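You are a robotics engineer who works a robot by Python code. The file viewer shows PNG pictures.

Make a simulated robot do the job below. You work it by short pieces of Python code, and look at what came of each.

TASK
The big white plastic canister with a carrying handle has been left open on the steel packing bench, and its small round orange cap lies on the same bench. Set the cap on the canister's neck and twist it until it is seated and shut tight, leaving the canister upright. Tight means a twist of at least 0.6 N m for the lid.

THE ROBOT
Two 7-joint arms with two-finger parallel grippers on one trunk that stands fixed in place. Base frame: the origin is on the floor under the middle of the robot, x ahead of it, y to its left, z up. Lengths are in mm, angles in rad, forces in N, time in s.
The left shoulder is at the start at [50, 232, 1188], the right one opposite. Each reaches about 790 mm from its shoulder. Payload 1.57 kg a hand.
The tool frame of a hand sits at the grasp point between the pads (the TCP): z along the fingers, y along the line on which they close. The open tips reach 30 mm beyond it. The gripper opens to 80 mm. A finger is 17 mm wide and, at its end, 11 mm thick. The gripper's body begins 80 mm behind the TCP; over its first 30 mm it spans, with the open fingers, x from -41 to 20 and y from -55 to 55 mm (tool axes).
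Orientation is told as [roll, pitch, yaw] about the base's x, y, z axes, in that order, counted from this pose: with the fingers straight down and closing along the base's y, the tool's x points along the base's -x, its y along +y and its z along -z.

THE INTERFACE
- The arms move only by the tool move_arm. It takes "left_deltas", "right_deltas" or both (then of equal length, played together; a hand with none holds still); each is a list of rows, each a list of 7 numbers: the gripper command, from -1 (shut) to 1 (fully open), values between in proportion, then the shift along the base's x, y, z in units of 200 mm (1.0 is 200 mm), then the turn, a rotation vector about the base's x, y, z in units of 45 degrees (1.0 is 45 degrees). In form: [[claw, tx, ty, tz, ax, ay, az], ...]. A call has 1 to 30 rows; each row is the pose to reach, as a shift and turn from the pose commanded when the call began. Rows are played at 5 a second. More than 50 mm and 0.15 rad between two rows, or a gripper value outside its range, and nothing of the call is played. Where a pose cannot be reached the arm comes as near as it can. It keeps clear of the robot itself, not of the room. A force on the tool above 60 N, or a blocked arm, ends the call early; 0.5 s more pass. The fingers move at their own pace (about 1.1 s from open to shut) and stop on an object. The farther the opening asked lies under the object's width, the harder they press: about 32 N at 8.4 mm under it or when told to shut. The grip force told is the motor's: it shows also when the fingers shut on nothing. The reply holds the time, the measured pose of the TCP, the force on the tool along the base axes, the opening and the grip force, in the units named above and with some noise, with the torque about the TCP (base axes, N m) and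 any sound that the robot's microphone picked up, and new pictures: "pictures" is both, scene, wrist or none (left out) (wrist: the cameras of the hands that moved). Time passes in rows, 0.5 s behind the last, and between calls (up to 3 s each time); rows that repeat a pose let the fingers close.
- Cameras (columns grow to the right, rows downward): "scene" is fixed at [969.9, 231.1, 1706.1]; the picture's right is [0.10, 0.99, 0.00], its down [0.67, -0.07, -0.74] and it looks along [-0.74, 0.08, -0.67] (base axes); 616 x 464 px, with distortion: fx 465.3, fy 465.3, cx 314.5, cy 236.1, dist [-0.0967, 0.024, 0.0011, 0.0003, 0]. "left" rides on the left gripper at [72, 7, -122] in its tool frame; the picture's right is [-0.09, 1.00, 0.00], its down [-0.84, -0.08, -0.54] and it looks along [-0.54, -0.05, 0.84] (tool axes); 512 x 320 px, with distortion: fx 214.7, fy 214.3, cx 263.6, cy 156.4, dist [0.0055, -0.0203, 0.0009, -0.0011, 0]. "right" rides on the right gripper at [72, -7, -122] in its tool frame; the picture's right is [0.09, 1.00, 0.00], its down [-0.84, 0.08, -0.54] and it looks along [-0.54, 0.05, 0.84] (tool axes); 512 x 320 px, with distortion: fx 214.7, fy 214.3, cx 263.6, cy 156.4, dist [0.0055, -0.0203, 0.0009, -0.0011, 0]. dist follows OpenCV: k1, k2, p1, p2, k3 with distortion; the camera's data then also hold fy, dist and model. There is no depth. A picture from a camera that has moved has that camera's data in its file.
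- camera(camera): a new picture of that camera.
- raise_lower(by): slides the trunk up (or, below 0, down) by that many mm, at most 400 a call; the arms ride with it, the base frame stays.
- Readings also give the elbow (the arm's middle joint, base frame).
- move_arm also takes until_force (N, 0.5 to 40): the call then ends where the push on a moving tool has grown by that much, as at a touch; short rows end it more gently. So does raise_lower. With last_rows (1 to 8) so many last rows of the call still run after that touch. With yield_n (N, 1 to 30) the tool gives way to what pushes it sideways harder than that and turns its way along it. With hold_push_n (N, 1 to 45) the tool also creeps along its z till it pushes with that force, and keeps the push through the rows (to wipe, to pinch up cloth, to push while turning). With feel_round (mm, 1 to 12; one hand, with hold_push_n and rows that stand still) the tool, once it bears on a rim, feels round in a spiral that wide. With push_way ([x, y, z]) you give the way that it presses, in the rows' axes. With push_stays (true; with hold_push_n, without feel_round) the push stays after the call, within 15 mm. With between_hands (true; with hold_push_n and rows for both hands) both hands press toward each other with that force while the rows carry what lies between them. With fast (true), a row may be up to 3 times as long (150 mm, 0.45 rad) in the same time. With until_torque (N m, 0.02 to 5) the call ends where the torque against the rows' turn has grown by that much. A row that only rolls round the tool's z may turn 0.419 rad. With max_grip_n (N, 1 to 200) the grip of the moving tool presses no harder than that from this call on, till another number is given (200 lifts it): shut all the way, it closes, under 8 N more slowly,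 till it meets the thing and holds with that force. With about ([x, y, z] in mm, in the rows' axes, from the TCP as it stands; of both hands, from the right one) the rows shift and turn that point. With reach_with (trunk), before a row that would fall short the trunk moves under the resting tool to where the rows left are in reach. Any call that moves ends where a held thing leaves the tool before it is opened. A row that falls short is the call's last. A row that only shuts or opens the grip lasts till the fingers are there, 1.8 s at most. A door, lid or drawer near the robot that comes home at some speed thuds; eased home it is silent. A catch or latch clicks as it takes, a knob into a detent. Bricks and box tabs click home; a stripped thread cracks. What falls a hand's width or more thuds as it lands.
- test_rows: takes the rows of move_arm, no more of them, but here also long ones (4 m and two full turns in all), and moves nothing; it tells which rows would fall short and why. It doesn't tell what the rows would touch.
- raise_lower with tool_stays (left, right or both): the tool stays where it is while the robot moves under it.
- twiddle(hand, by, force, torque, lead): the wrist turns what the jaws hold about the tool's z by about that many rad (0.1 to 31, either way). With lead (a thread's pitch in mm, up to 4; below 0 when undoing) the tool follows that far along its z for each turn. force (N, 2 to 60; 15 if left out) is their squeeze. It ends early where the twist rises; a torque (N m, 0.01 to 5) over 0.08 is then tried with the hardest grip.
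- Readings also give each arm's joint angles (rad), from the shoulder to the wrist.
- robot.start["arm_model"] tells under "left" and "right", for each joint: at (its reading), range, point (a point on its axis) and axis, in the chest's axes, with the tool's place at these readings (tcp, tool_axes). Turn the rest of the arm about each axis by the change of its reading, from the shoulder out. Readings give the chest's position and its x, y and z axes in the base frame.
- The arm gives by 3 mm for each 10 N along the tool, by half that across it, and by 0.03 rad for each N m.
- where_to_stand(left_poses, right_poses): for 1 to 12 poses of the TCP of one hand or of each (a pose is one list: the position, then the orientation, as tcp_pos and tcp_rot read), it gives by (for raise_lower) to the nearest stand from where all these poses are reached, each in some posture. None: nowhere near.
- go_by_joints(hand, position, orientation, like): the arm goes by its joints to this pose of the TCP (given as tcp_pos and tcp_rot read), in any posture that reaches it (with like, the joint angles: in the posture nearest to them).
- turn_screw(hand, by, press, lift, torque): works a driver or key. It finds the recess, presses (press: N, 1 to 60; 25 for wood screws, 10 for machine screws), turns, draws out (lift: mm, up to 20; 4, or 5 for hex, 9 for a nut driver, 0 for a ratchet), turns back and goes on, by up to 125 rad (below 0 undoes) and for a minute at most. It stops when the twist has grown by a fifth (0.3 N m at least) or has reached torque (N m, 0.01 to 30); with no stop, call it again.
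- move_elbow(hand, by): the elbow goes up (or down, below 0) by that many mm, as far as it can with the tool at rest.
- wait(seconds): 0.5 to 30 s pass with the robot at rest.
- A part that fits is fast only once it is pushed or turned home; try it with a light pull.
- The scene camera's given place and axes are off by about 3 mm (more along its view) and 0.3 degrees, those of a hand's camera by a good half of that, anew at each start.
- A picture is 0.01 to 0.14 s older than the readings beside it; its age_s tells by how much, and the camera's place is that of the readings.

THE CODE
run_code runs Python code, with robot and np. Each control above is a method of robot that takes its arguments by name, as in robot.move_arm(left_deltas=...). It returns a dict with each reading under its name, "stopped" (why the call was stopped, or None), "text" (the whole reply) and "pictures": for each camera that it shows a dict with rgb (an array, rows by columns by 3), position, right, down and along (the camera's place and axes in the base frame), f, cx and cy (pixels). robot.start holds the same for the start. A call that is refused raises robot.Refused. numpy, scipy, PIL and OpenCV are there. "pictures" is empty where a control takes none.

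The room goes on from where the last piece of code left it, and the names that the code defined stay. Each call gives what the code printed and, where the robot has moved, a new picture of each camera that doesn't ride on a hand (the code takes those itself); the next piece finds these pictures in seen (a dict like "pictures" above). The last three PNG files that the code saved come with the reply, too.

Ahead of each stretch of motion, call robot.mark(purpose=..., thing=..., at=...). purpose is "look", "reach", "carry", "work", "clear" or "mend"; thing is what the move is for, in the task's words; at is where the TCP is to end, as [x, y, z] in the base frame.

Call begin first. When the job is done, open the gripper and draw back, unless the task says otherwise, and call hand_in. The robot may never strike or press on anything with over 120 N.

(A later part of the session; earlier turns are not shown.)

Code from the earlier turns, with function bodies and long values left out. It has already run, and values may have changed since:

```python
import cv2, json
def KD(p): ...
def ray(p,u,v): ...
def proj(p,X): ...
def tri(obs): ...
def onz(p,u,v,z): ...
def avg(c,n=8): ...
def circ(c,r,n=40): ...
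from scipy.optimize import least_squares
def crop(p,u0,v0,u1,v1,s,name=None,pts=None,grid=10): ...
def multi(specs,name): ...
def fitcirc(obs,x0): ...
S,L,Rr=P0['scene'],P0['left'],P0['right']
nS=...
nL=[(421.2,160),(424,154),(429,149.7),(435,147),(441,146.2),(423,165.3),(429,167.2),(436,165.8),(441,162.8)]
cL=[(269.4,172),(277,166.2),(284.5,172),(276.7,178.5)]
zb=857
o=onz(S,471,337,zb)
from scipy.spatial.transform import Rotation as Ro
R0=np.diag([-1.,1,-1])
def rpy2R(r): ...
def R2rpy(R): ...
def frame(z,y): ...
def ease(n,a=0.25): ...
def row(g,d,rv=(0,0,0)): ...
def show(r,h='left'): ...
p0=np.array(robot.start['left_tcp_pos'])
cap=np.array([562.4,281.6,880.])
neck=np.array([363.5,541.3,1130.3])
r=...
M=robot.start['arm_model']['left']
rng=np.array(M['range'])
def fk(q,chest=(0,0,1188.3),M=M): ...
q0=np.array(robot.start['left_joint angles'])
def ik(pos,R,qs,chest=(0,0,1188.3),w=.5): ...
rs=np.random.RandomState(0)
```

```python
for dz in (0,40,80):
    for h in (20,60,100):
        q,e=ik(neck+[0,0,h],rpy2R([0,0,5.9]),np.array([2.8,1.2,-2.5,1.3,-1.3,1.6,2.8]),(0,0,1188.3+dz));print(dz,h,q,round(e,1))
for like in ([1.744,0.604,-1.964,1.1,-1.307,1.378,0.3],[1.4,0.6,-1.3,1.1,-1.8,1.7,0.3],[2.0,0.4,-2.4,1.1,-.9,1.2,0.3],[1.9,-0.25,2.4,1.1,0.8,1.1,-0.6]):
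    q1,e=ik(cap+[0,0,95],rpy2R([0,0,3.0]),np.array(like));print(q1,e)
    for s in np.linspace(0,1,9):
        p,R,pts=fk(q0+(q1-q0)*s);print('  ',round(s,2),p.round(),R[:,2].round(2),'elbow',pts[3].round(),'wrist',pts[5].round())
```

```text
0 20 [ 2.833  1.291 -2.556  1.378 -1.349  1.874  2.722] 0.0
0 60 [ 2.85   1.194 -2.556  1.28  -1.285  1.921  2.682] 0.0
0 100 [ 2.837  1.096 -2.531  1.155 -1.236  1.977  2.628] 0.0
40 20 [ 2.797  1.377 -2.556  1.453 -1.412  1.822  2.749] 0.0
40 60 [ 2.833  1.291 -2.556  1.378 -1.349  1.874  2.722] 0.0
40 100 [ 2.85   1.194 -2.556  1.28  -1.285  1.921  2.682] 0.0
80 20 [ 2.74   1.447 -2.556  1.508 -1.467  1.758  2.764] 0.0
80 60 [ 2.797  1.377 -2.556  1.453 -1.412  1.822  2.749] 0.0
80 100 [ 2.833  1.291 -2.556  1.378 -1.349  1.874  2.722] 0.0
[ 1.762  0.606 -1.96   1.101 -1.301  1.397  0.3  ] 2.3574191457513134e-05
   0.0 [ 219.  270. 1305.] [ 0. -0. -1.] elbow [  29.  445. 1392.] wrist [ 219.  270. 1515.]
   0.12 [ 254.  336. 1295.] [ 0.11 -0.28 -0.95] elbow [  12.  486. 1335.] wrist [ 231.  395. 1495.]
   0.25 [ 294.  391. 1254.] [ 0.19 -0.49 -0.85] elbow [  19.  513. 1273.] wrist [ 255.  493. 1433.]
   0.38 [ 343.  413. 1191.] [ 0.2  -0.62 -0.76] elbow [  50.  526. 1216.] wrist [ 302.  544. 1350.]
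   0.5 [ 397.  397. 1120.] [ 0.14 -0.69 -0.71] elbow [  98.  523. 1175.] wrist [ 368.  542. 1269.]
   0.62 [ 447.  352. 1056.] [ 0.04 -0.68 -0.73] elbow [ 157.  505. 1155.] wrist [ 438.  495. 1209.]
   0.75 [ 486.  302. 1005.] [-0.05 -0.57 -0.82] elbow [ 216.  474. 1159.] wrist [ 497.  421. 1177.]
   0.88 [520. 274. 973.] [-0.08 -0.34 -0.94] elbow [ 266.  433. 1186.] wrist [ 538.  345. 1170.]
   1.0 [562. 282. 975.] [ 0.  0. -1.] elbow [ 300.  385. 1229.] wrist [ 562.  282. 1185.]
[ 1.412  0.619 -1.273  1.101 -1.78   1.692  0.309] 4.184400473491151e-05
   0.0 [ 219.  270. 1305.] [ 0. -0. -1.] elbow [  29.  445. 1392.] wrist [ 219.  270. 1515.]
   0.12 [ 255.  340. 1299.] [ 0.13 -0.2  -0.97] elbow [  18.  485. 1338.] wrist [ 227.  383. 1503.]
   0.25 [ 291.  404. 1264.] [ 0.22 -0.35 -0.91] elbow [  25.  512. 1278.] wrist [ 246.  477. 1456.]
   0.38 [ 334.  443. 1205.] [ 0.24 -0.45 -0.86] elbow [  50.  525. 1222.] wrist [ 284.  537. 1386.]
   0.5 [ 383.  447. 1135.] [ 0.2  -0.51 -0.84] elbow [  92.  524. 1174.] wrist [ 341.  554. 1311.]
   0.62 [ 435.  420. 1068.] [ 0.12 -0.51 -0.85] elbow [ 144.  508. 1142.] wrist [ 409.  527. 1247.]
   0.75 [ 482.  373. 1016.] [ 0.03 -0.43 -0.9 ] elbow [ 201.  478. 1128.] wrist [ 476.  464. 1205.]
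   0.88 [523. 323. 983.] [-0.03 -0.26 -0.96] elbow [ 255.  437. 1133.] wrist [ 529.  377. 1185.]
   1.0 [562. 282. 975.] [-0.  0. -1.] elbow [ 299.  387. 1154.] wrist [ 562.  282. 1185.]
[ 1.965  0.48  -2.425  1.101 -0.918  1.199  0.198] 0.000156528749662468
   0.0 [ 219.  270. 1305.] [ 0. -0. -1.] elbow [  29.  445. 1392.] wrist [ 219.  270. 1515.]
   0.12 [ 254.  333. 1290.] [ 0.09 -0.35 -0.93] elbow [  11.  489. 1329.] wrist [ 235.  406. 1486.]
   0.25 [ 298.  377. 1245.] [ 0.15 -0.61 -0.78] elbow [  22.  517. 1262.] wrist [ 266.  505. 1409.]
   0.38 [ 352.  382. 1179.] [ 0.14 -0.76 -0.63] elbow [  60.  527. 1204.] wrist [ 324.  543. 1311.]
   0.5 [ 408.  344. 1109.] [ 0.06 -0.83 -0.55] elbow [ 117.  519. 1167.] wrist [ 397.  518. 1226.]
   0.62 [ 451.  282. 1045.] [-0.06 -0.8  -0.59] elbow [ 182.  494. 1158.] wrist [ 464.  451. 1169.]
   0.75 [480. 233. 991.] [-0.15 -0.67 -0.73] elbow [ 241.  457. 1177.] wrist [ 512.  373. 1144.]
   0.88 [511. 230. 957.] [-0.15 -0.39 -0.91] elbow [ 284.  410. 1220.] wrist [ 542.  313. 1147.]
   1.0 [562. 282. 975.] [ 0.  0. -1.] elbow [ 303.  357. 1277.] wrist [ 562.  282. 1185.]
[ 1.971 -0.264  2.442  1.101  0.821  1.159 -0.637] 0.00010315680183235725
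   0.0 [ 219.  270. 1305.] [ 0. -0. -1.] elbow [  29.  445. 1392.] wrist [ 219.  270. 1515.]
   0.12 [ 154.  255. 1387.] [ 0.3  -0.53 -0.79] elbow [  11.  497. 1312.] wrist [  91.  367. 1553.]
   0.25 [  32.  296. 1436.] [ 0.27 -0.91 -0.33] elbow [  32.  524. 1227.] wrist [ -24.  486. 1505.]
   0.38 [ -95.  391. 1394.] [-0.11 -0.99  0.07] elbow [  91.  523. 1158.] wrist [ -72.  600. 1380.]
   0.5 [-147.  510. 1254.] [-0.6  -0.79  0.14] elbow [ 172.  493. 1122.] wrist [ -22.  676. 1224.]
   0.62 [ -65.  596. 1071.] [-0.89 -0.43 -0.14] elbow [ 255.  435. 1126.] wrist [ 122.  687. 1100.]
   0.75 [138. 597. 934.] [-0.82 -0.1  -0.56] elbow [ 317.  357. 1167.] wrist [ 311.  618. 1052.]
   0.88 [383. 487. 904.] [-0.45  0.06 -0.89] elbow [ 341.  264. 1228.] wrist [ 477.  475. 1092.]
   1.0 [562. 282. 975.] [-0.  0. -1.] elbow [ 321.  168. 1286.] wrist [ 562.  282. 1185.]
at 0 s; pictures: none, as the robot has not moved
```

```python
def bez(ps,s):
    ps=[np.array(p,float) for p in ps]
    while len(ps)>1: ps=[a*(1-s)+b*s for a,b in zip(ps[:-1],ps[1:])]
    return ps[0]
hov=cap+[0,0,90]
for mid in [(390,276,1137),(300,275,1100),(250,275,1050),(230,275,1000),(300,275,1000),(300,200,1050),(300,150,1100),(350,120,1050),(250,200,980),(350,50,1100)]:
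    rows=[row(1,bez([p0,mid,hov],s)-p0,(0,0,3.0*s)) for s in ease(26,.2)]
    print(mid,robot.test_rows(left_deltas=rows)['text'])
```

```text
(390, 276, 1137) left hand would fall short: row 23, 24, 25, 26 (row 23: joint 1, 2 at its end (1 is at the shoulder); short by 4.0 mm and 0.017 rad; another posture of the arm reaches the last pose; with reach_with the robot looks for a place from which the rows are in reach)
(300, 275, 1100) left hand would fall short: row 24, 25, 26 (row 24: joint 1, 2 at its end (1 is at the shoulder); short by 12.0 mm and 0.052 rad; another posture of the arm reaches the last pose; with reach_with the robot looks for a place from which the rows are in reach)
(250, 275, 1050) left hand would fall short: row 24, 25, 26 (row 24: joint 1, 2 at its end (1 is at the shoulder); short by 11.0 mm and 0.035 rad; another posture of the arm reaches the last pose; with reach_with the robot looks for a place from which the rows are in reach)
(230, 275, 1000) left hand would fall short: row 24, 25, 26 (row 24: joint 1, 2 at its end (1 is at the shoulder); short by 10.0 mm and 0.035 rad; another posture of the arm reaches the last pose; with reach_with the robot looks for a place from which the rows are in reach)
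(300, 275, 1000) left hand would fall short: row 24, 25, 26 (row 24: joint 1, 2 at its end (1 is at the shoulder); short by 14.0 mm and 0.07 rad; another posture of the arm reaches the last pose; with reach_with the robot looks for a place from which the rows are in reach)
(300, 200, 1050) left hand would fall short: row 24, 25, 26 (row 24: joint 1, 2 at its end (1 is at the shoulder); short by 15.0 mm and 0.07 rad; another posture of the arm reaches the last pose; with reach_with the robot looks for a place from which the rows are in reach)
(300, 150, 1100) left hand would fall short: row 24, 25, 26 (row 24: joint 1, 2 at its end (1 is at the shoulder); short by 17.0 mm and 0.07 rad; another posture of the arm reaches the last pose; with reach_with the robot looks for a place from which the rows are in reach)
(350, 120, 1050) left hand would fall short: row 23, 24, 25, 26 (row 23: joint 1, 2 at its end (1 is at the shoulder); short by 10.0 mm and 0.052 rad; another posture of the arm reaches the last pose; with reach_with the robot looks for a place from which the rows are in reach)
(250, 200, 980) left hand would fall short: row 24, 25, 26 (row 24: joint 1, 2 at its end (1 is at the shoulder); short by 15.0 mm and 0.07 rad; another posture of the arm reaches the last pose; with reach_with the robot looks for a place from which the rows are in reach)
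(350, 50, 1100) left hand would fall short: row 23, 24, 25, 26 (row 23: joint 1, 2 at its end (1 is at the shoulder); short by 18.0 mm and 0.087 rad; another posture of the arm reaches the last pose; with reach_with the robot looks for a place from which the rows are in reach)
at 0 s; pictures: scene
```

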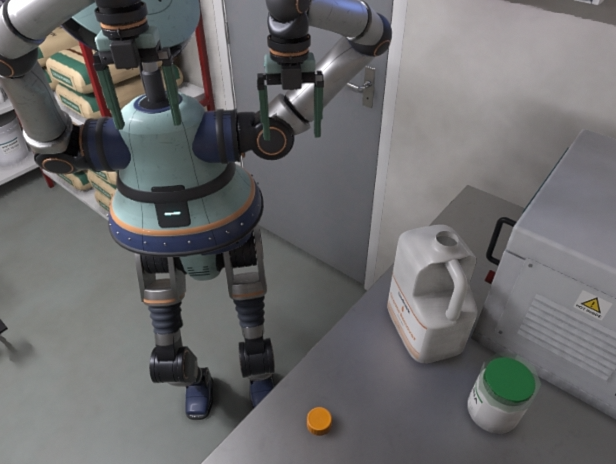

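```python
from scipy.spatial import cKDTree
ca=np.radians(9);Rc=Ro.from_euler('z',ca).as_matrix()
g=np.array([[x,y,z] for x in np.linspace(-88,88,19) for y in np.linspace(-66,66,15) for z in np.linspace(857,1100,20)])
OB=np.vstack([g@Rc.T+[363,541,0],circ(neck,22),circ(neck-[0,0,18],40)])
ov=np.array([[401+.72*a-.69*b,640+.69*a+.72*b,z] for a in np.linspace(-0,300,16) for b in np.linspace(0,400,21) for z in np.linspace(857,1180,12)])
T=cKDTree(np.vstack([OB,ov]))
def clear(q,chest):
    p,R,pts=fk(q,chest);d=[]
    for a,b,r in((pts[1],pts[3],48),(pts[3],pts[5],42),(pts[5],p-R[:,2]*80,50),(p+R@[72,7,-122],p+R@[72,7,-150],28),(p+R@[0,50,-80],p+R@[0,46,30],12),(p+R@[0,-50,-80],p+R@[0,-46,30],12)):
        d.append(T.query(np.linspace(a,b,15))[0].min()-r)
    return np.array(d)
for dz in (0,60,85):
  ch=(0,0,1188.3+dz)
  for tgt in (cap+[0,0,90],cap+[0,0,140],cap+[-20,0,190]):
    for like in ([1.744,0.604,-1.964,1.1,-1.307,1.378,0.3],[1.5,0.6,-1.3,1.1,-1.8,1.7,0.3],[1.3,0.6,-.9,1.1,-2.0,1.8,0.3]):
        q1,e=ik(tgt,rpy2R([0,0,3.0]),np.array(like),ch)
        C=np.array([clear(q0+(q1-q0)*s,ch) for s in np.linspace(0,1,31)])
        print(dz,tgt,q1.round(2),round(e,1),C.min(0).round())
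```

```text
0 [562.4 281.6 970. ] [ 1.75  0.61 -1.96  1.1  -1.3   1.39  0.3 ] 0.0 [ 34.  20.  14. 104.  68.  34.]
0 [562.4 281.6 970. ] [ 1.42  0.62 -1.3   1.1  -1.76  1.67  0.31] 0.0 [ 4.  0. -9. 84. 41.  3.]
0 [562.4 281.6 970. ] [ 1.25  0.56 -0.96  1.1  -2.02  1.82  0.26] 0.0 [ -1. -15. -20.  77.  24.  -8.]
0 [ 562.4  281.6 1020. ] [ 1.84  0.6  -1.94  1.09 -1.28  1.49  0.29] 0.0 [ 44.  34.  28. 121.  78.  48.]
0 [ 562.4  281.6 1020. ] [ 1.5   0.61 -1.28  1.09 -1.74  1.77  0.31] 0.0 [ 13.  14.   9. 104.  48.  15.]
0 [ 562.4  281.6 1020. ] [ 1.35  0.55 -0.95  1.09 -2.    1.91  0.26] 0.0 [-0. -2. -0. 96. 30. -2.]
0 [ 542.4  281.6 1070. ] [ 1.95  0.65 -1.92  1.18 -1.25  1.58  0.34] 0.0 [ 62.  56.  51. 148.  89.  70.]
0 [ 542.4  281.6 1070. ] [ 1.58  0.66 -1.25  1.18 -1.69  1.87  0.37] 0.0 [ 26.  31.  35. 131.  59.  34.]
0 [ 542.4  281.6 1070. ] [ 1.44  0.6  -0.99  1.18 -1.88  2.    0.34] 0.0 [  9.  14.  29. 125.  45.  19.]
60 [562.4 281.6 970. ] [ 1.64  0.58 -1.98  1.07 -1.33  1.28  0.29] 0.0 [ 70.  47.  34. 120.  95.  48.]
60 [562.4 281.6 970. ] [ 1.32  0.61 -1.33  1.07 -1.8   1.55  0.29] 0.0 [ 39.  37.   8. 103.  61.  17.]
60 [562.4 281.6 970. ] [ 1.16  0.55 -0.99  1.07 -2.05  1.69  0.24] 0.0 [23. 20. -3. 94. 41.  1.]
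60 [ 562.4  281.6 1020. ] [ 1.73  0.6  -1.97  1.1  -1.31  1.37  0.3 ] 0.0 [ 85.  67.  53. 143. 108.  68.]
60 [ 562.4  281.6 1020. ] [ 1.4   0.62 -1.31  1.1  -1.77  1.65  0.31] 0.0 [ 51.  54.  31. 126.  72.  31.]
60 [ 562.4  281.6 1020. ] [ 1.24  0.56 -0.97  1.1  -2.02  1.8   0.26] 0.0 [ 30.  35.  21. 119.  52.  13.]
60 [ 542.4  281.6 1070. ] [ 1.85  0.67 -1.95  1.23 -1.3   1.45  0.36] 0.0 [104.  95.  81. 175. 122.  93.]
60 [ 542.4  281.6 1070. ] [ 1.47  0.69 -1.28  1.23 -1.72  1.76  0.38] 0.0 [ 67.  73.  61. 155.  87.  50.]
60 [ 542.4  281.6 1070. ] [ 1.29  0.61 -0.93  1.23 -1.97  1.92  0.33] 0.0 [ 41.  47.  52. 146.  67.  29.]
85 [562.4 281.6 970. ] [ 1.59  0.57 -1.99  1.04 -1.34  1.23  0.28] 0.0 [ 86.  58.  40. 126. 104.  53.]
85 [562.4 281.6 970. ] [ 1.28  0.59 -1.34  1.04 -1.81  1.5   0.28] 0.0 [ 54.  53.  14. 108.  68.  22.]
85 [562.4 281.6 970. ] [ 1.12  0.54 -1.    1.04 -2.07  1.64  0.23] 0.0 [ 38.  36.   2. 102.  47.   8.]
85 [ 562.4  281.6 1020. ] [ 1.69  0.6  -1.98  1.09 -1.32  1.32  0.3 ] 0.0 [101.  80.  62. 151. 119.  74.]
85 [ 562.4  281.6 1020. ] [ 1.36  0.62 -1.32  1.09 -1.78  1.6   0.3 ] 0.0 [ 67.  70.  38. 133.  81.  37.]
85 [ 562.4  281.6 1020. ] [ 1.2   0.56 -0.98  1.09 -2.04  1.75  0.25] 0.0 [ 46.  51.  28. 126.  61.  18.]
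85 [ 542.4  281.6 1070. ] [ 1.81  0.67 -1.97  1.24 -1.31  1.4   0.37] 0.0 [122. 110.  91. 184. 136. 101.]
85 [ 542.4  281.6 1070. ] [ 1.42  0.69 -1.29  1.24 -1.74  1.71  0.38] 0.0 [ 84.  89.  70. 163.  97.  56.]
85 [ 542.4  281.6 1070. ] [ 1.24  0.62 -0.94  1.24 -1.98  1.87  0.33] 0.0 [ 56.  62.  61. 155.  77.  34.]
at 0 s; pictures: none, as the robot has not moved
```

```python
via=np.array([540,281,1120.])
q1,e=ik(via,rpy2R([0,0,3.0]),np.array([2.1,0.55,-2.15,1.15,-1.1,1.55,0.3]))
C=np.array([clear(q0+(q1-q0)*s,(0,0,1188.3)) for s in np.linspace(0,1,31)]);print(q1,e,C.min(0))
assert C.min()>70
robot.mark(purpose='reach',thing='orange cap',at=[562.4,281.6,891])
r=robot.go_by_joints(hand='left',position=list(map(float,via)),orientation=[0,0,3.0],like=list(map(float,q1)))
print(r['text'])
L1=avg('left');crop(L1,0,0,512,320,2,'a.png',proj(L1,circ(cap,23.3)),50)
```

```text
[ 2.131  0.58  -2.124  1.119 -1.063  1.588  0.271] 0.00011766963028584942 [ 71.467  65.484  68.383 166.688 102.495  93.774]
Traceback (most recent call last):
  File "code11", line 5, in <module>
    assert C.min()>70
           ^^^^^^^^^^
AssertionError
at 0 s; pictures: none, as the robot has not moved
```

```python
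via=np.array([520,281,1130.])
q1,e=ik(via,rpy2R([0,0,3.0]),np.array([2.1,0.6,-2.1,1.15,-1.1,1.55,0.3]))
C=np.array([clear(q0+(q1-q0)*s,(0,0,1188.3)) for s in np.linspace(0,1,31)]);print(q1,e,C.min(0))
assert C.min()>70
robot.mark(purpose='reach',thing='orange cap',at=[562.4,281.6,891])
r=robot.go_by_joints(hand='left',position=list(map(float,via)),orientation=[0,0,3.0],like=list(map(float,q1)))
print(r['text'])
L1=avg('left');crop(L1,0,0,512,320,2,'a.png',proj(L1,circ(cap,23.3)),50);
```

```text
[ 2.173  0.642 -2.095  1.231 -1.084  1.61   0.33 ] 0.00023235010853060509 [ 81.299  77.208  79.473 178.461 107.119 104.103]
clock: 5.0
left_tcp_pos: [520.6, 281.1, 1129.9]
left_tcp_rot: [0.001, 0.003, 2.998]
left_contact_force: [1.1, -1.1, 0.8]
left_ft_torque: [0.02, 0.01, 0.01]
left_finger_gap: 79.9
left_grasp_force: 0.0
left_joint angles: [2.149, 0.653, -2.046, 1.229, -1.115, 1.632, 0.339]
left_elbow: [261.5, 397.5, 1314.2]
right_tcp_pos: [283.1, 36.8, 1378.1]
right_tcp_rot: [0.001, 0.0, 0.0]
right_contact_force: [-0.2, -0.1, 0.5]
right_ft_torque: [0.02, 0.02, -0.02]
right_finger_gap: 80.0
right_grasp_force: 0.1
right_joint angles: [2.702, -0.077, -1.738, 0.929, -0.468, 2.012, -1.965]
right_elbow: [178.3, -189.6, 1446.1]
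trunk travel left (down, up): [-356.0, 86.0]
chest position: [0.2, -0.0, 1188.1]
chest axes: [[1.0, 0.0, -0.0001], [0.0, 1.0, 0.0], [0.0001, 0.0, 1.0]]
at 5 s; pictures: scene, a.png
```

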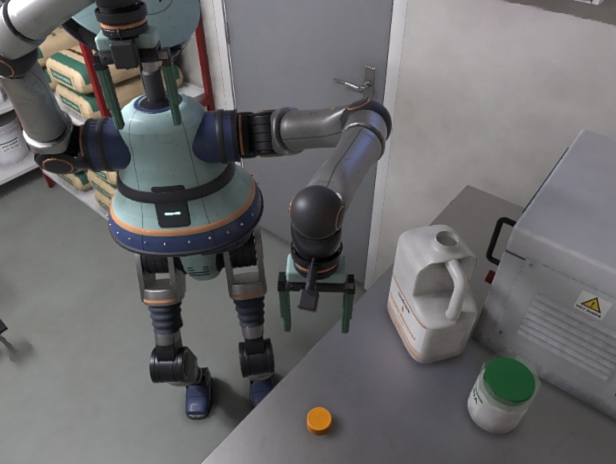

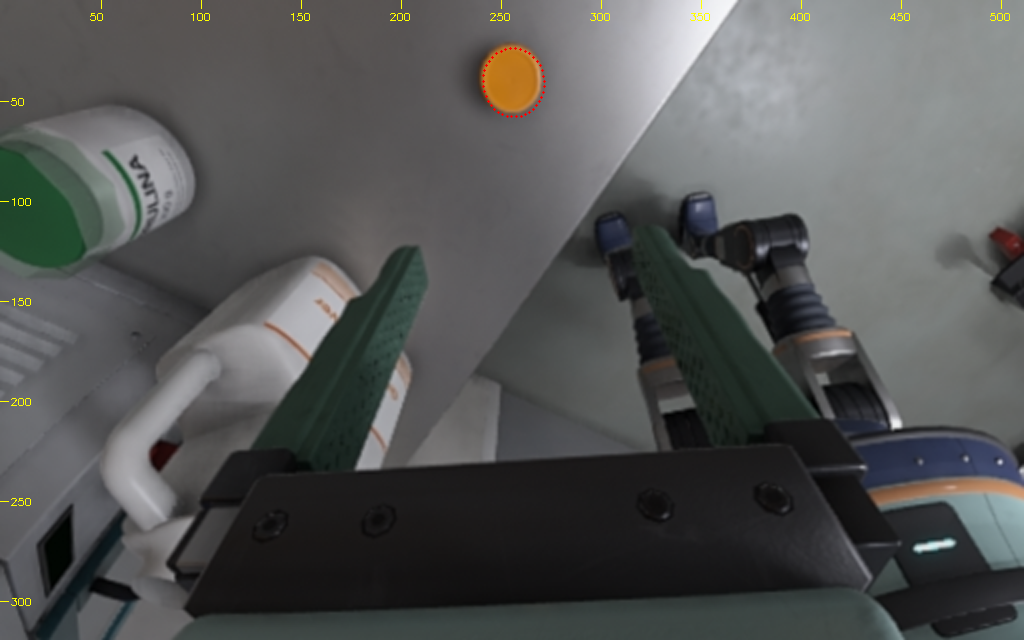

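```python
def orange(p,s=6,roi=None):
    im=cv2.resize(p['rgb'].astype(np.float32),None,fx=s,fy=s,interpolation=cv2.INTER_CUBIC)
    o=(im[...,0]-im[...,2])/(im[...,0]+im[...,2]+10)
    m=(o>.38).astype(np.uint8)
    cs,_=cv2.findContours(m,cv2.RETR_EXTERNAL,cv2.CHAIN_APPROX_NONE)
    cs=[(c[:,0]+.5)/s-.5 for c in cs if len(c)>40]
    return min(cs,key=lambda c:np.linalg.norm(c.mean(0)-roi))
def cylres(p,c,top,r,h):
    pts=proj(p,np.vstack([circ(top,r-.7,90),circ(top-[0,0,1],r,90),circ(top-[0,0,h],r,90)]))
    hull=cv2.convexHull((pts*50).astype(np.float32))
    return np.array([cv2.pointPolygonTest(hull,(q[0]*50.,q[1]*50.),True)/50 for q in c])
def lsq(res,x0,h=.1):
    n=len(x0);return least_squares(res,np.array(x0,float),jac=lambda x:np.array([(res(x+e*h)-res(x-e*h))/(2*h) for e in np.eye(n)]).T)
obs=[(p,orange(p,roi=proj(p,cap)[0])) for p in(S,L,L1)];obs=[(p,c[::len(c)//40]) for p,c in obs]
for ob in (obs,obs[1:]):
    f=lsq(lambda x:np.concatenate([cylres(p,c,x[:3],x[3],x[4]) for p,c in ob]),[*cap,23,22]);print(f.x,np.std(f.fun))
pc=np.array(r['left_tcp_pos'])
for yend in (5.8,6.0,6.1,6.2,6.4):
    y=yend-3
    rows=[row(1,cap+[0,0,60]-pc),row(1,cap+[0,0,11]-pc),row(1,np.array([520,330,1180])-pc,(0,0,1.5)),row(1,neck+[0,0,90]-pc,(0,0,y)),row(1,neck+[0,0,25]-pc,(0,0,y))]
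    rows+=[row(1,neck+[0,0,20]-pc,(0,0,y-a)) for a in (2,4,5,5.4,5.8)]
    print(yend,robot.test_rows(left_deltas=rows)['text'])
```

```text
[564.856 283.15  881.063  22.674  18.501] 0.6834882380254734
[565.663 283.978 876.473  22.849  19.122] 0.3190926220268184
5.8 left hand would fall short: row 10 (row 10: joint 6, 7 at its end (1 is at the shoulder); short by 2.0 mm and 0.14 rad; another posture of the arm reaches the last pose; with reach_with the robot looks for a place from which the rows are in reach)
6.0 every row is in reach
6.1 every row is in reach
6.2 every row is in reach
6.4 left hand would fall short: row 4, 5, 6 (row 4: joint 3, 7 at its end (1 is at the shoulder); short by 21.0 mm and 0.157 rad; another posture of the arm reaches the last pose; with reach_with the robot looks for a place from which the rows are in reach)
at 5 s; pictures: scene
```

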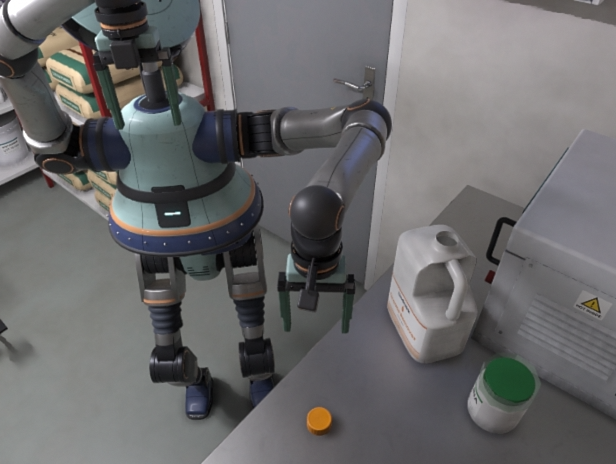

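```python
cur=r
def pose(r): return np.array(r['left_tcp_pos']),rpy2R(r['left_tcp_rot'])
pc=np.array([520.2,281.0,1130.])
tg=np.array([565.3,283.6,922.])
rows=[row(1,bez([pc,tg+[0,0,90],tg],s)-pc) for s in ease(8,.3)]
cur=robot.move_arm(left_deltas=rows);show(cur)
L2=avg('left')
obs=[(p,orange(p,roi=proj(p,cap)[0])) for p in(S,L,L1,L2)];obs=[(p,c[::len(c)//40]) for p,c in obs]
for ob in (obs,obs[1:],obs[2:]):
    f=lsq(lambda x:np.concatenate([cylres(p,c,x[:3],x[3],x[4]) for p,c in ob]),[*cap,23,22]);print(f.x,np.std(f.fun))
crop(L2,170,60,360,200,6,'a.png',np.vstack([proj(L2,circ(f.x[:3],f.x[3])),proj(L2,circ(f.x[:3]-[0,0,f.x[4]],f.x[3]))]),10);
```

```text
stopped: None
{'clock': 7.1, 'tcp_pos': [564.8, 283.5, 920.7], 'tcp_rot': [0.001, 0.001, 2.998], 'contact_force': [0.5, -1.0, -0.1], 'ft_torque': [-0.02, -0.01, 0.01], 'finger_gap': 79.9, 'grasp_force': 0.1, 'joint angles': [1.723, 0.56, -2.114, 1.059, -1.216, 1.243, 0.26], 'elbow': [308.6, 373.9, 1213.2], "left joints allow a turn about the tool's z of": [3.316, -2.793], 'chest position': [0.1, -0.0, 1188.0]}
[564.888 283.722 880.301  22.531  17.791] 0.8133479000898288
[564.941 284.034 879.681  22.512  18.376] 0.7272914330666704
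[565.969 283.856 882.302  22.264  16.669] 0.7344018195556429
at 7 s; pictures: scene, a.png
```

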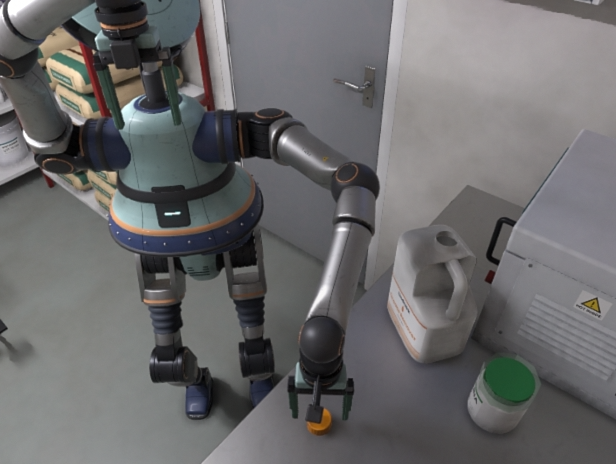

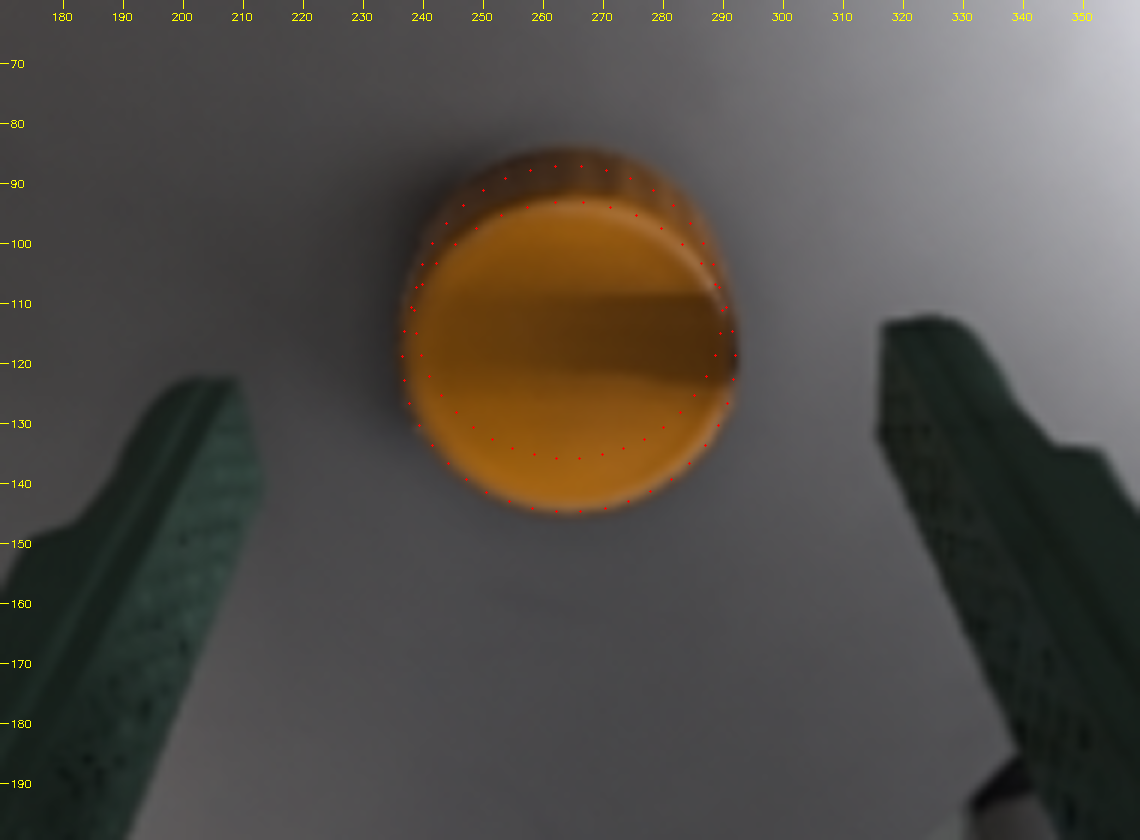

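```python
c1=orange(L1,roi=proj(L1,cap)[0]);c1=c1[::len(c1)//16]
c2=[(236.6,118),(292.8,118),(265,92.2),(264,145.2),(244.5,137),(284.5,137.3),(246,99.5),(283.5,99)]
x,e=fitcirc([(L,cL),(L1,c1),(L2,c2)],np.array([565,284,880,23.]));print(x,e)
for h in(20,22,24,26): print(h,proj(L2,circ(x[:3]-[0,0,h],x[3],200))[:,1].min())
p,R=pose(cur)
print(proj(L2,[p+R@[a,b,30] for b in(40,-40) for a in(8.5,-8.5)]))
print('cam in tool',R.T@(L2['position']-p),'cap in tool',R.T@(x[:3]-p))
for u,v in[(316.5,113.5),(316,132),(209,122.5),(213,141)]: print(R.T@(onz(L2,u,v,p[2]-30)-p))
S2=avg('scene');multi([(S2,280,380,365,445,10,proj(S2,[p+R@[a,b,30] for b in(40,-40,51,-51) for a in(8.5,-8.5)]),10)],'a.png')
```

```text
[565.7 283.7 880.8  22.8] [-1.1  -1.32  0.02  0.35 -0.12  0.17 -0.17 -0.13 -0.25 -0.11  0.06  0.38  0.47  0.31  0.16  0.48  1.07  0.24 -0.47 -0.35 -0.11  0.11 -0.08 -0.11 -0.5  -0.09
 -0.24  0.46 -0.05]
20 85.27412562433324
22 84.64920248622916
24 84.03584102684039
26 83.43372384867705
[[317.719 111.478]
 [316.788 131.943]
 [211.898 120.719]
 [216.612 140.244]]
cam in tool [  70.573    5.193 -122.224] cap in tool [ 0.822 -0.367 39.9  ]
[ 6.972 39.166 30.046]
[-8.497 39.387 30.031]
[  7.285 -42.522  29.965]
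[ -8.875 -43.025  29.948]
at 7 s; pictures: a.png
```

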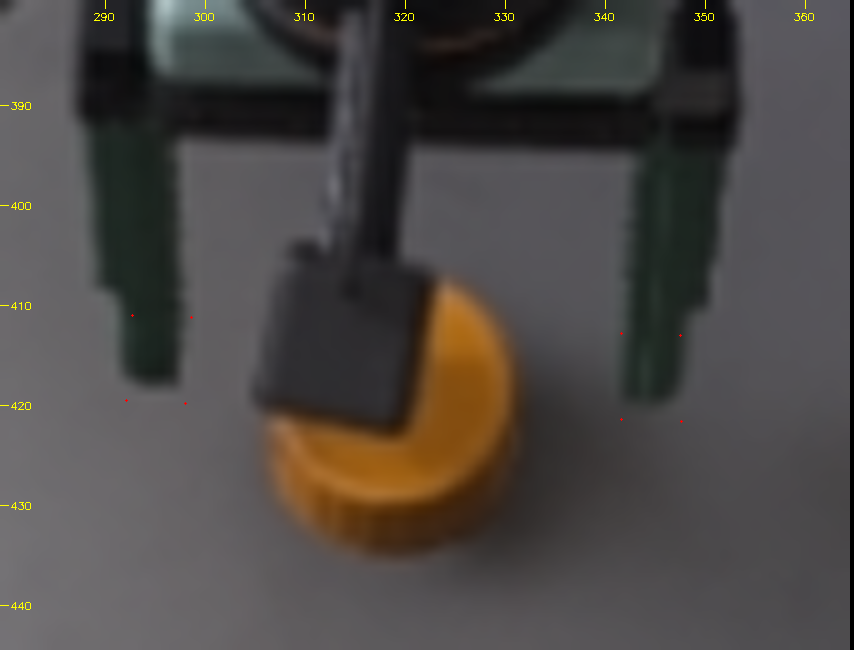

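```python
d=np.array([1.2,-1.6,-30.3])
rows=[row(.85,[1.2,-1.6,-14]),row(.65,[1.2,-1.6,-26]),row(.5,d),row(-1,d),row(-1,d)]
cur=robot.move_arm(left_deltas=rows);show(cur)
L3=avg('left');crop(L3,170,60,360,200,6,'a.png',None,10);
```

```text
stopped: None
{'clock': 8.6, 'tcp_pos': [566.6, 281.6, 891.3], 'tcp_rot': [0.001, 0.003, 2.998], 'contact_force': [-0.4, -0.8, 0.1], 'mean force': [0.3, 0.05, 0.13], 'ft_torque': [0.01, -0.05, 0.03], 'finger_gap': 46.3, 'grasp_force': 31.7, 'joint angles': [1.655, 0.536, -2.112, 1.018, -1.227, 1.192, 0.251], 'elbow': [311.1, 370.4, 1198.1], "left joints allow a turn about the tool's z of": [3.142, -2.793], 'chest position': [0.1, -0.0, 1188.0]}
at 9 s; pictures: scene, a.png
```

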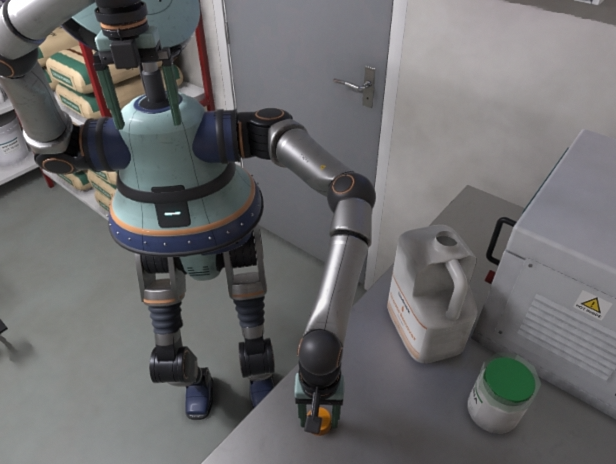

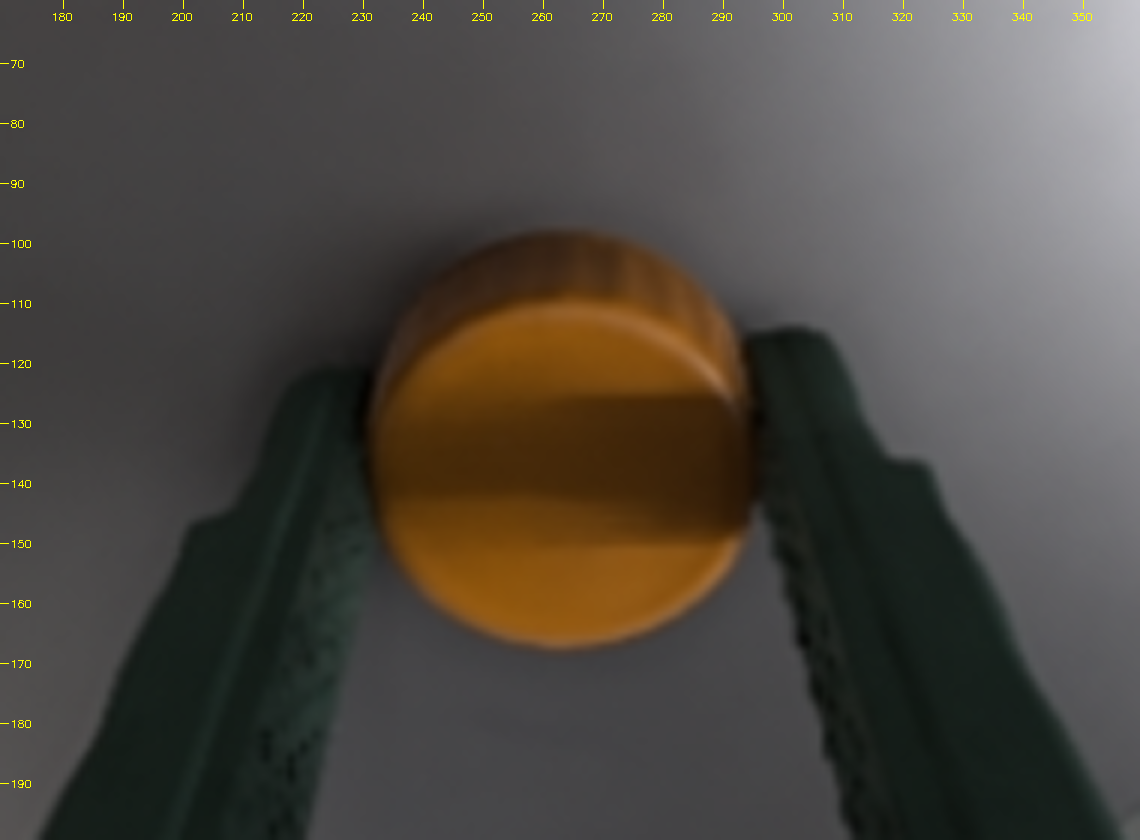

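```python
pc=np.array([566.4,281.8,891.])
tg=neck+[30,-8,78]
ps=[pc,[560,282,1100],[500,380,1235],tg]
ss=ease(26,.15)
rows=[row(-1,bez(ps,s)-pc,(0,0,3.1*s)) for s in ss]
A=np.array([[0]*7]+rows);print(np.linalg.norm(np.diff(A[:,1:4],axis=0),axis=1).max()*200,np.diff(A[:,6]).max()*np.pi/4)
q=np.array(cur['left_joint angles']);C=[]
for s in ss:
    q,e=ik(bez(ps,s),rpy2R([0,0,3+3.1*s]),q);C.append(clear(q,(0,0,1188)))
print(np.min(C,0),q)
t=robot.test_rows(left_deltas=rows)['text'];print(t)
assert 'every row' in t and np.min(C)>25
robot.mark(purpose='carry',thing='orange cap',at=[363.5,541.3,1152])
cur=robot.move_arm(left_deltas=rows);show(cur)
L4=avg('left');crop(L4,170,20,360,180,6,'a.png',proj(L4,circ(neck,20.7)),10);
```

```text
26.186205366334175 0.14025522041763377
[ 92.499  98.499 102.004 161.603  45.148  47.487] [ 2.718  1.053 -2.523  1.125 -1.191  1.883  2.837]
every row is in reach
stopped: None
{'clock': 14.3, 'tcp_pos': [392.9, 532.5, 1209.3], 'tcp_rot': [0.0, 0.0, -0.184], 'contact_force': [-1.1, 0.1, -0.7], 'ft_torque': [0.02, 0.03, -0.01], 'finger_gap': 46.2, 'grasp_force': 31.5, 'joint angles': [2.594, 1.119, -2.264, 1.129, -1.321, 1.974, 2.871], 'elbow': [135.5, 491.2, 1301.2], "left joints allow a turn about the tool's z of": [5.76, -0.175], 'chest position': [0.1, -0.0, 1188.3]}
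at 14 s; pictures: scene, a.png
```

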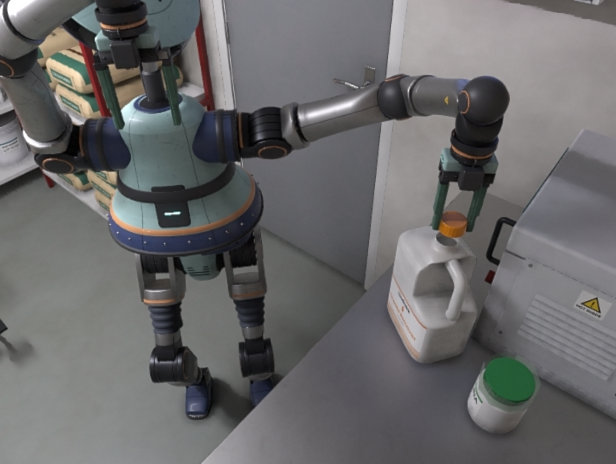

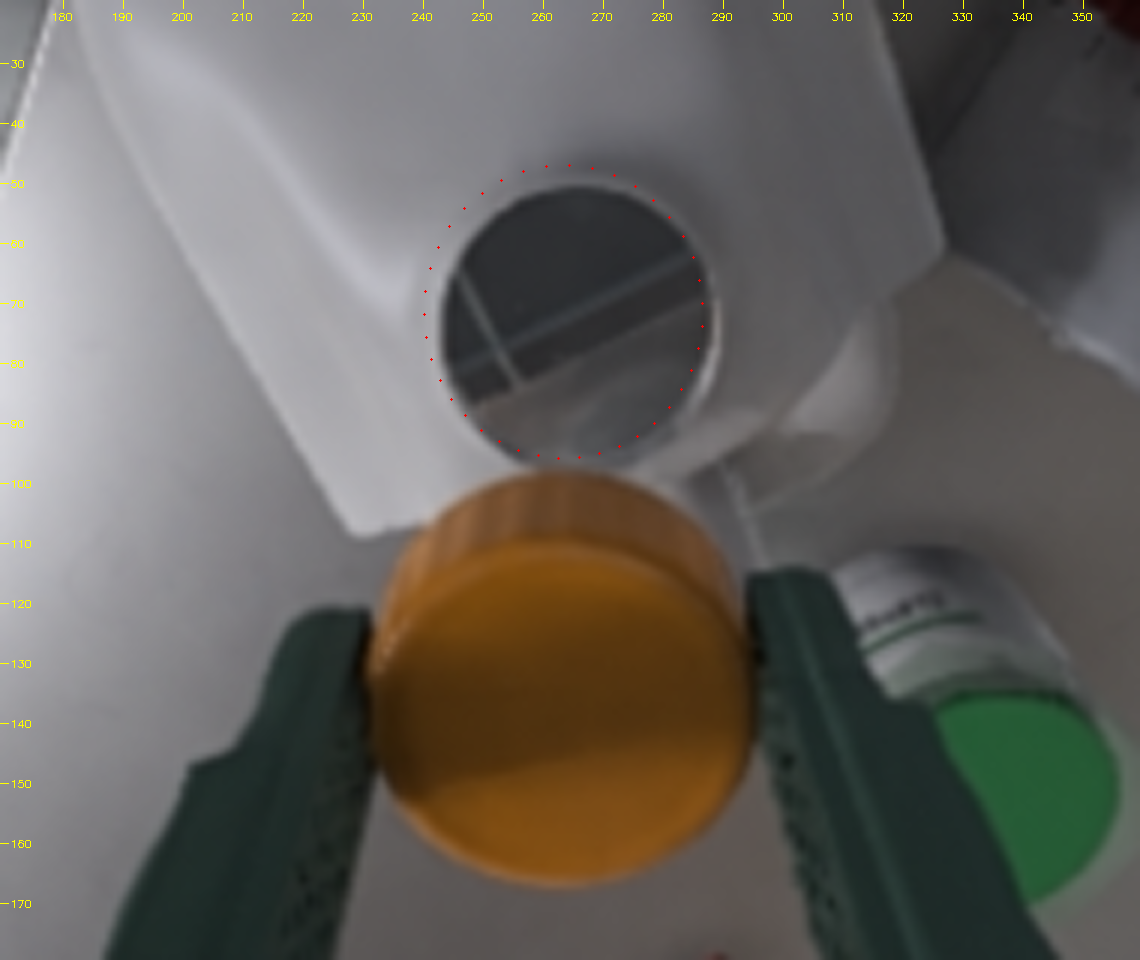

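```python
S4=avg('scene')
from scipy.ndimage import map_coordinates,gaussian_filter
def edgepts(p,c,r,angs,w=3.5,sign=1,ch=None):
    g=p['rgb'].astype(float);g=g.mean(2) if ch is None else g@np.array(ch,float)
    c2=proj(p,c)[0];out=[]
    for a in np.radians(angs):
        q=proj(p,c+r*np.array([np.cos(a),np.sin(a),0]))[0];n=(q-c2)/np.linalg.norm(q-c2)
        t=np.linspace(-w,w,71);v=map_coordinates(g,[q[1]+t*n[1],q[0]+t*n[0]],order=3)
        d=np.gradient(v)*sign if sign else abs(np.gradient(v));out.append(q+n*t[np.argmax(d)])
    return np.array(out)
n4=edgepts(L4,onz(L4,265.7,74.7,1130),20.3,np.arange(40,320,10))
for ob in([(L4,n4),(L,nL)],[(L4,n4),(S,nS)],[(L4,n4),(S,nS),(L,nL)]):
    x,e=fitcirc(ob,np.array([365,543,1130,20.5]));print(x,e.std())
p,R=pose(cur)
ct=[(231,136.5),(295.7,136),(263.3,109.4),(262.8,167.3),(240.5,158.7),(286,158.5),(241.5,117),(285,116.5)]
cb=[(263.5,97.6),(250,100.8),(278,101.2)]
def resc(x):
    out=[]
    for pts,c in((ct,x[:3]),(cb,x[:3]-[0,0,x[3]])):
        cc=(proj(L4,circ(c,23.2,720))*50).astype(np.float32)
        out+=[cv2.pointPolygonTest(cc,(q[0]*50.,q[1]*50.),True)/50 for q in pts]
    return np.array(out)
f=lsq(resc,[*(p-[0,0,11]),24]);print('cap',f.x,f.fun,R.T@(f.x[:3]-p),'cam',R.T@(L4['position']-p))
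capx=f.x
multi([(L4,225,40,305,172,7,np.vstack([n4,proj(L4,circ(capx[:3],23.2)),proj(L4,circ(capx[:3]-[0,0,capx[3]],23.2))]),10),(S4,425,200,480,262,14,np.vstack([proj(S4,circ(capx[:3],23.2)),proj(S4,circ(capx[:3]-[0,0,capx[3]],23.2)),proj(S4,circ(x[:3],x[3]))]),5)],'a.png')
```

```text
[ 366.6  542.4 1127.7   20.5] 0.42612151684077426
[ 365.8  542.5 1131.7   20.2] 0.5263600639272579
[ 365.9  542.4 1129.8   20.3] 0.6895182380718954
cap [ 394.831  532.447 1196.48    25.029] [ 0.14   0.165 -0.093 -0.385 -0.059  0.302  0.067 -0.191 -0.023  0.11  -0.086] [-1.908  0.302 12.82 ] cam [  71.433    7.253 -122.2  ]
at 14 s; pictures: a.png
```

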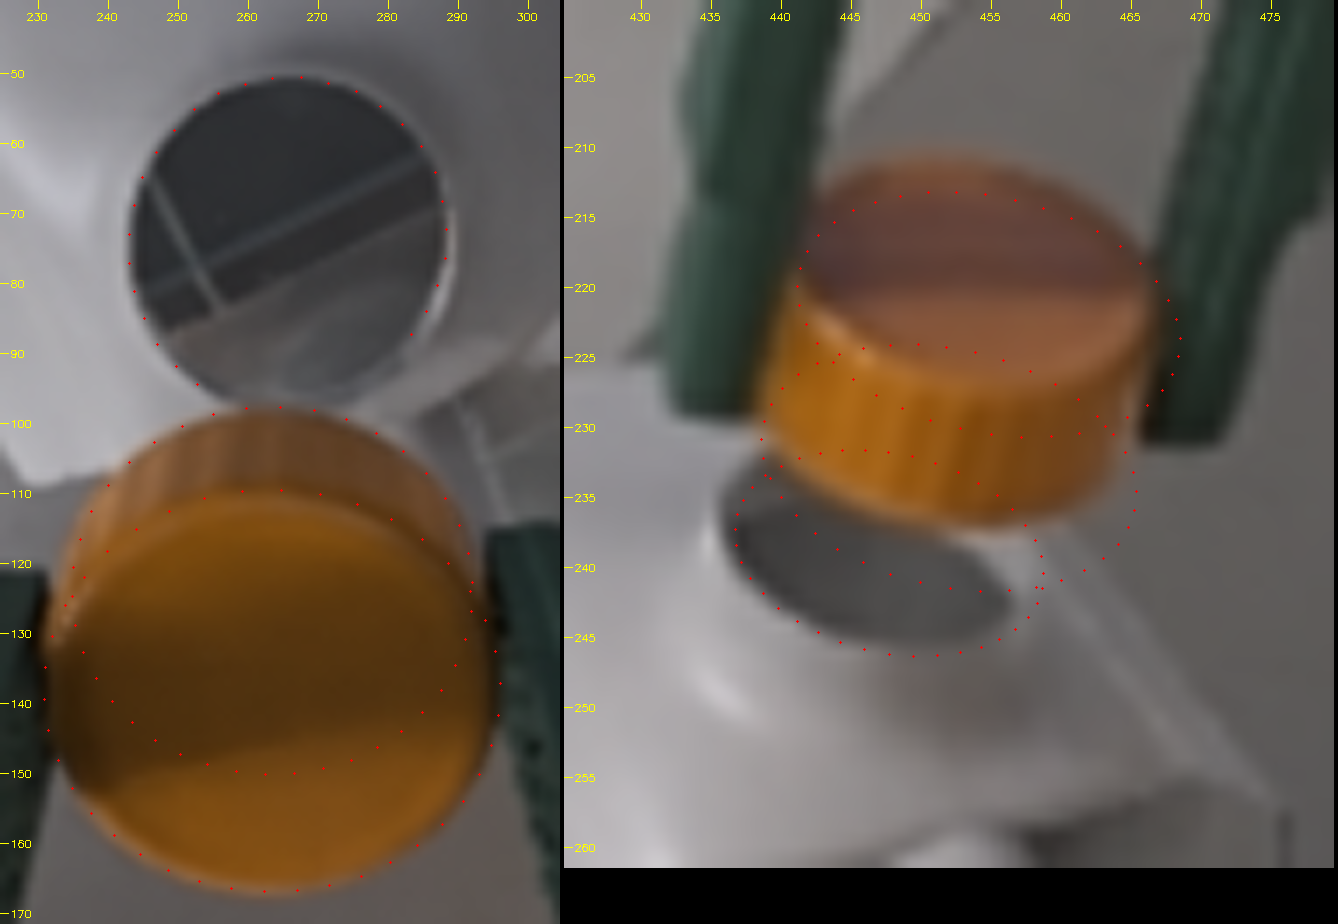

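```python
for zt in (9.5,10.5,11.5):
    def rs_(x):
        cc=(proj(L4,circ([x[0],x[1],p[2]-zt],x[2],720))*50).astype(np.float32)
        return np.array([cv2.pointPolygonTest(cc,(q[0]*50.,q[1]*50.),True)/50 for q in ct])
    f=lsq(rs_,[*p[:2],23]);c=np.array([f.x[0],f.x[1],p[2]-zt])
    off=proj(S4,c)[0]-[453.8,219.0]
    x,e=fitcirc([(L4,n4),(S,np.array(nS)+off)],np.array([365,543,1130,20.5]))
    print(zt,c,f.x[2],off,x,e.std(),'shift',x[:3]-c)
```

```text
9.5 [ 393.085  532.93  1199.8  ] 22.629749143191244 [1.339 0.645] [ 366.1  542.5 1130.9   20.3] 0.34602971707203545 shift [-26.985   9.57  -68.9  ]
10.5 [ 393.61  532.78 1198.8 ] 22.80157700982251 [1.239 1.295] [ 366.3  542.5 1129.5   20.4] 0.3397440783607029 shift [-27.31   9.72 -69.3 ]
11.5 [ 394.134  532.63  1197.8  ] 22.973403004753415 [1.139 1.945] [ 366.6  542.4 1128.2   20.6] 0.3365343989283263 shift [-27.534   9.77  -69.6  ]
at 14 s; pictures: none, as the robot has not moved
```

```python
d=np.array([-27.2,9.7,-38])
rows=[row(-1,bez([[0,0,0],[-27.2,9.7,-12],d],s)) for s in ease(4,.3)]
cur=robot.move_arm(left_deltas=rows);show(cur)
S5=avg('scene',4)
cur=robot.move_arm(left_deltas=[row(-1,[0,0,-2.5*i]) for i in range(1,13)],until_force=4);print(cur['text'])
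S6=avg('scene');L6=avg('left')
multi([(S5,420,200,480,270,9,None,5),(S6,420,200,480,270,9,None,5)],'a.png');crop(L6,150,20,380,180,5,'b.png');
```

```text
stopped: None
{'clock': 15.4, 'tcp_pos': [365.8, 543.6, 1173.7], 'tcp_rot': [0.002, -0.003, -0.182], 'contact_force': [-0.5, 1.0, 4.1], 'ft_torque': [-0.01, -0.06, 0.04], 'finger_gap': 46.2, 'grasp_force': 31.2, 'joint angles': [2.613, 1.299, -2.211, 1.307, -1.429, 1.993, 2.911], 'elbow': [105.5, 510.5, 1263.3], "left joints allow a turn about the tool's z of": [5.934, 0.0], 'chest position': [0.6, 0.2, 1186.6]}
clock: 17.4
left_tcp_pos: [365.6, 543.2, 1157.1]
left_tcp_rot: [-0.001, -0.001, -0.182]
left_contact_force: [-0.5, -3.0, -0.9]
left_ft_torque: [-0.06, -0.03, 0.0]
left_finger_gap: 46.2
left_grasp_force: 31.7
left_joint angles: [2.59, 1.326, -2.211, 1.34, -1.438, 1.97, 2.922]
left_elbow: [106.6, 514.0, 1251.8]
right_tcp_pos: [283.0, 36.3, 1378.2]
right_tcp_rot: [0.001, 0.0, 0.0]
right_contact_force: [-1.2, -0.6, 0.4]
right_ft_torque: [-0.03, -0.01, -0.01]
right_finger_gap: 80.0
right_grasp_force: 0.1
right_joint angles: [2.702, -0.079, -1.737, 0.925, -0.468, 2.014, -1.965]
right_elbow: [176.2, -189.8, 1449.8]
left joints allow a turn about the tool's z of: [5.934, 0.0]
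trunk travel left (down, up): [-355.0, 87.0]
chest position: [1.0, -0.0, 1186.4]
chest axes: [[1.0, 0.0, 0.0], [0.0, 1.0, 0.0004], [0.0, -0.0004, 1.0]]
stopped in row 8 (left hand): the force on the tool changed by as much as was asked; the commanded pose now lies on the row's line, as far along as the tool got
at 17 s; pictures: scene, a.png, b.png
```

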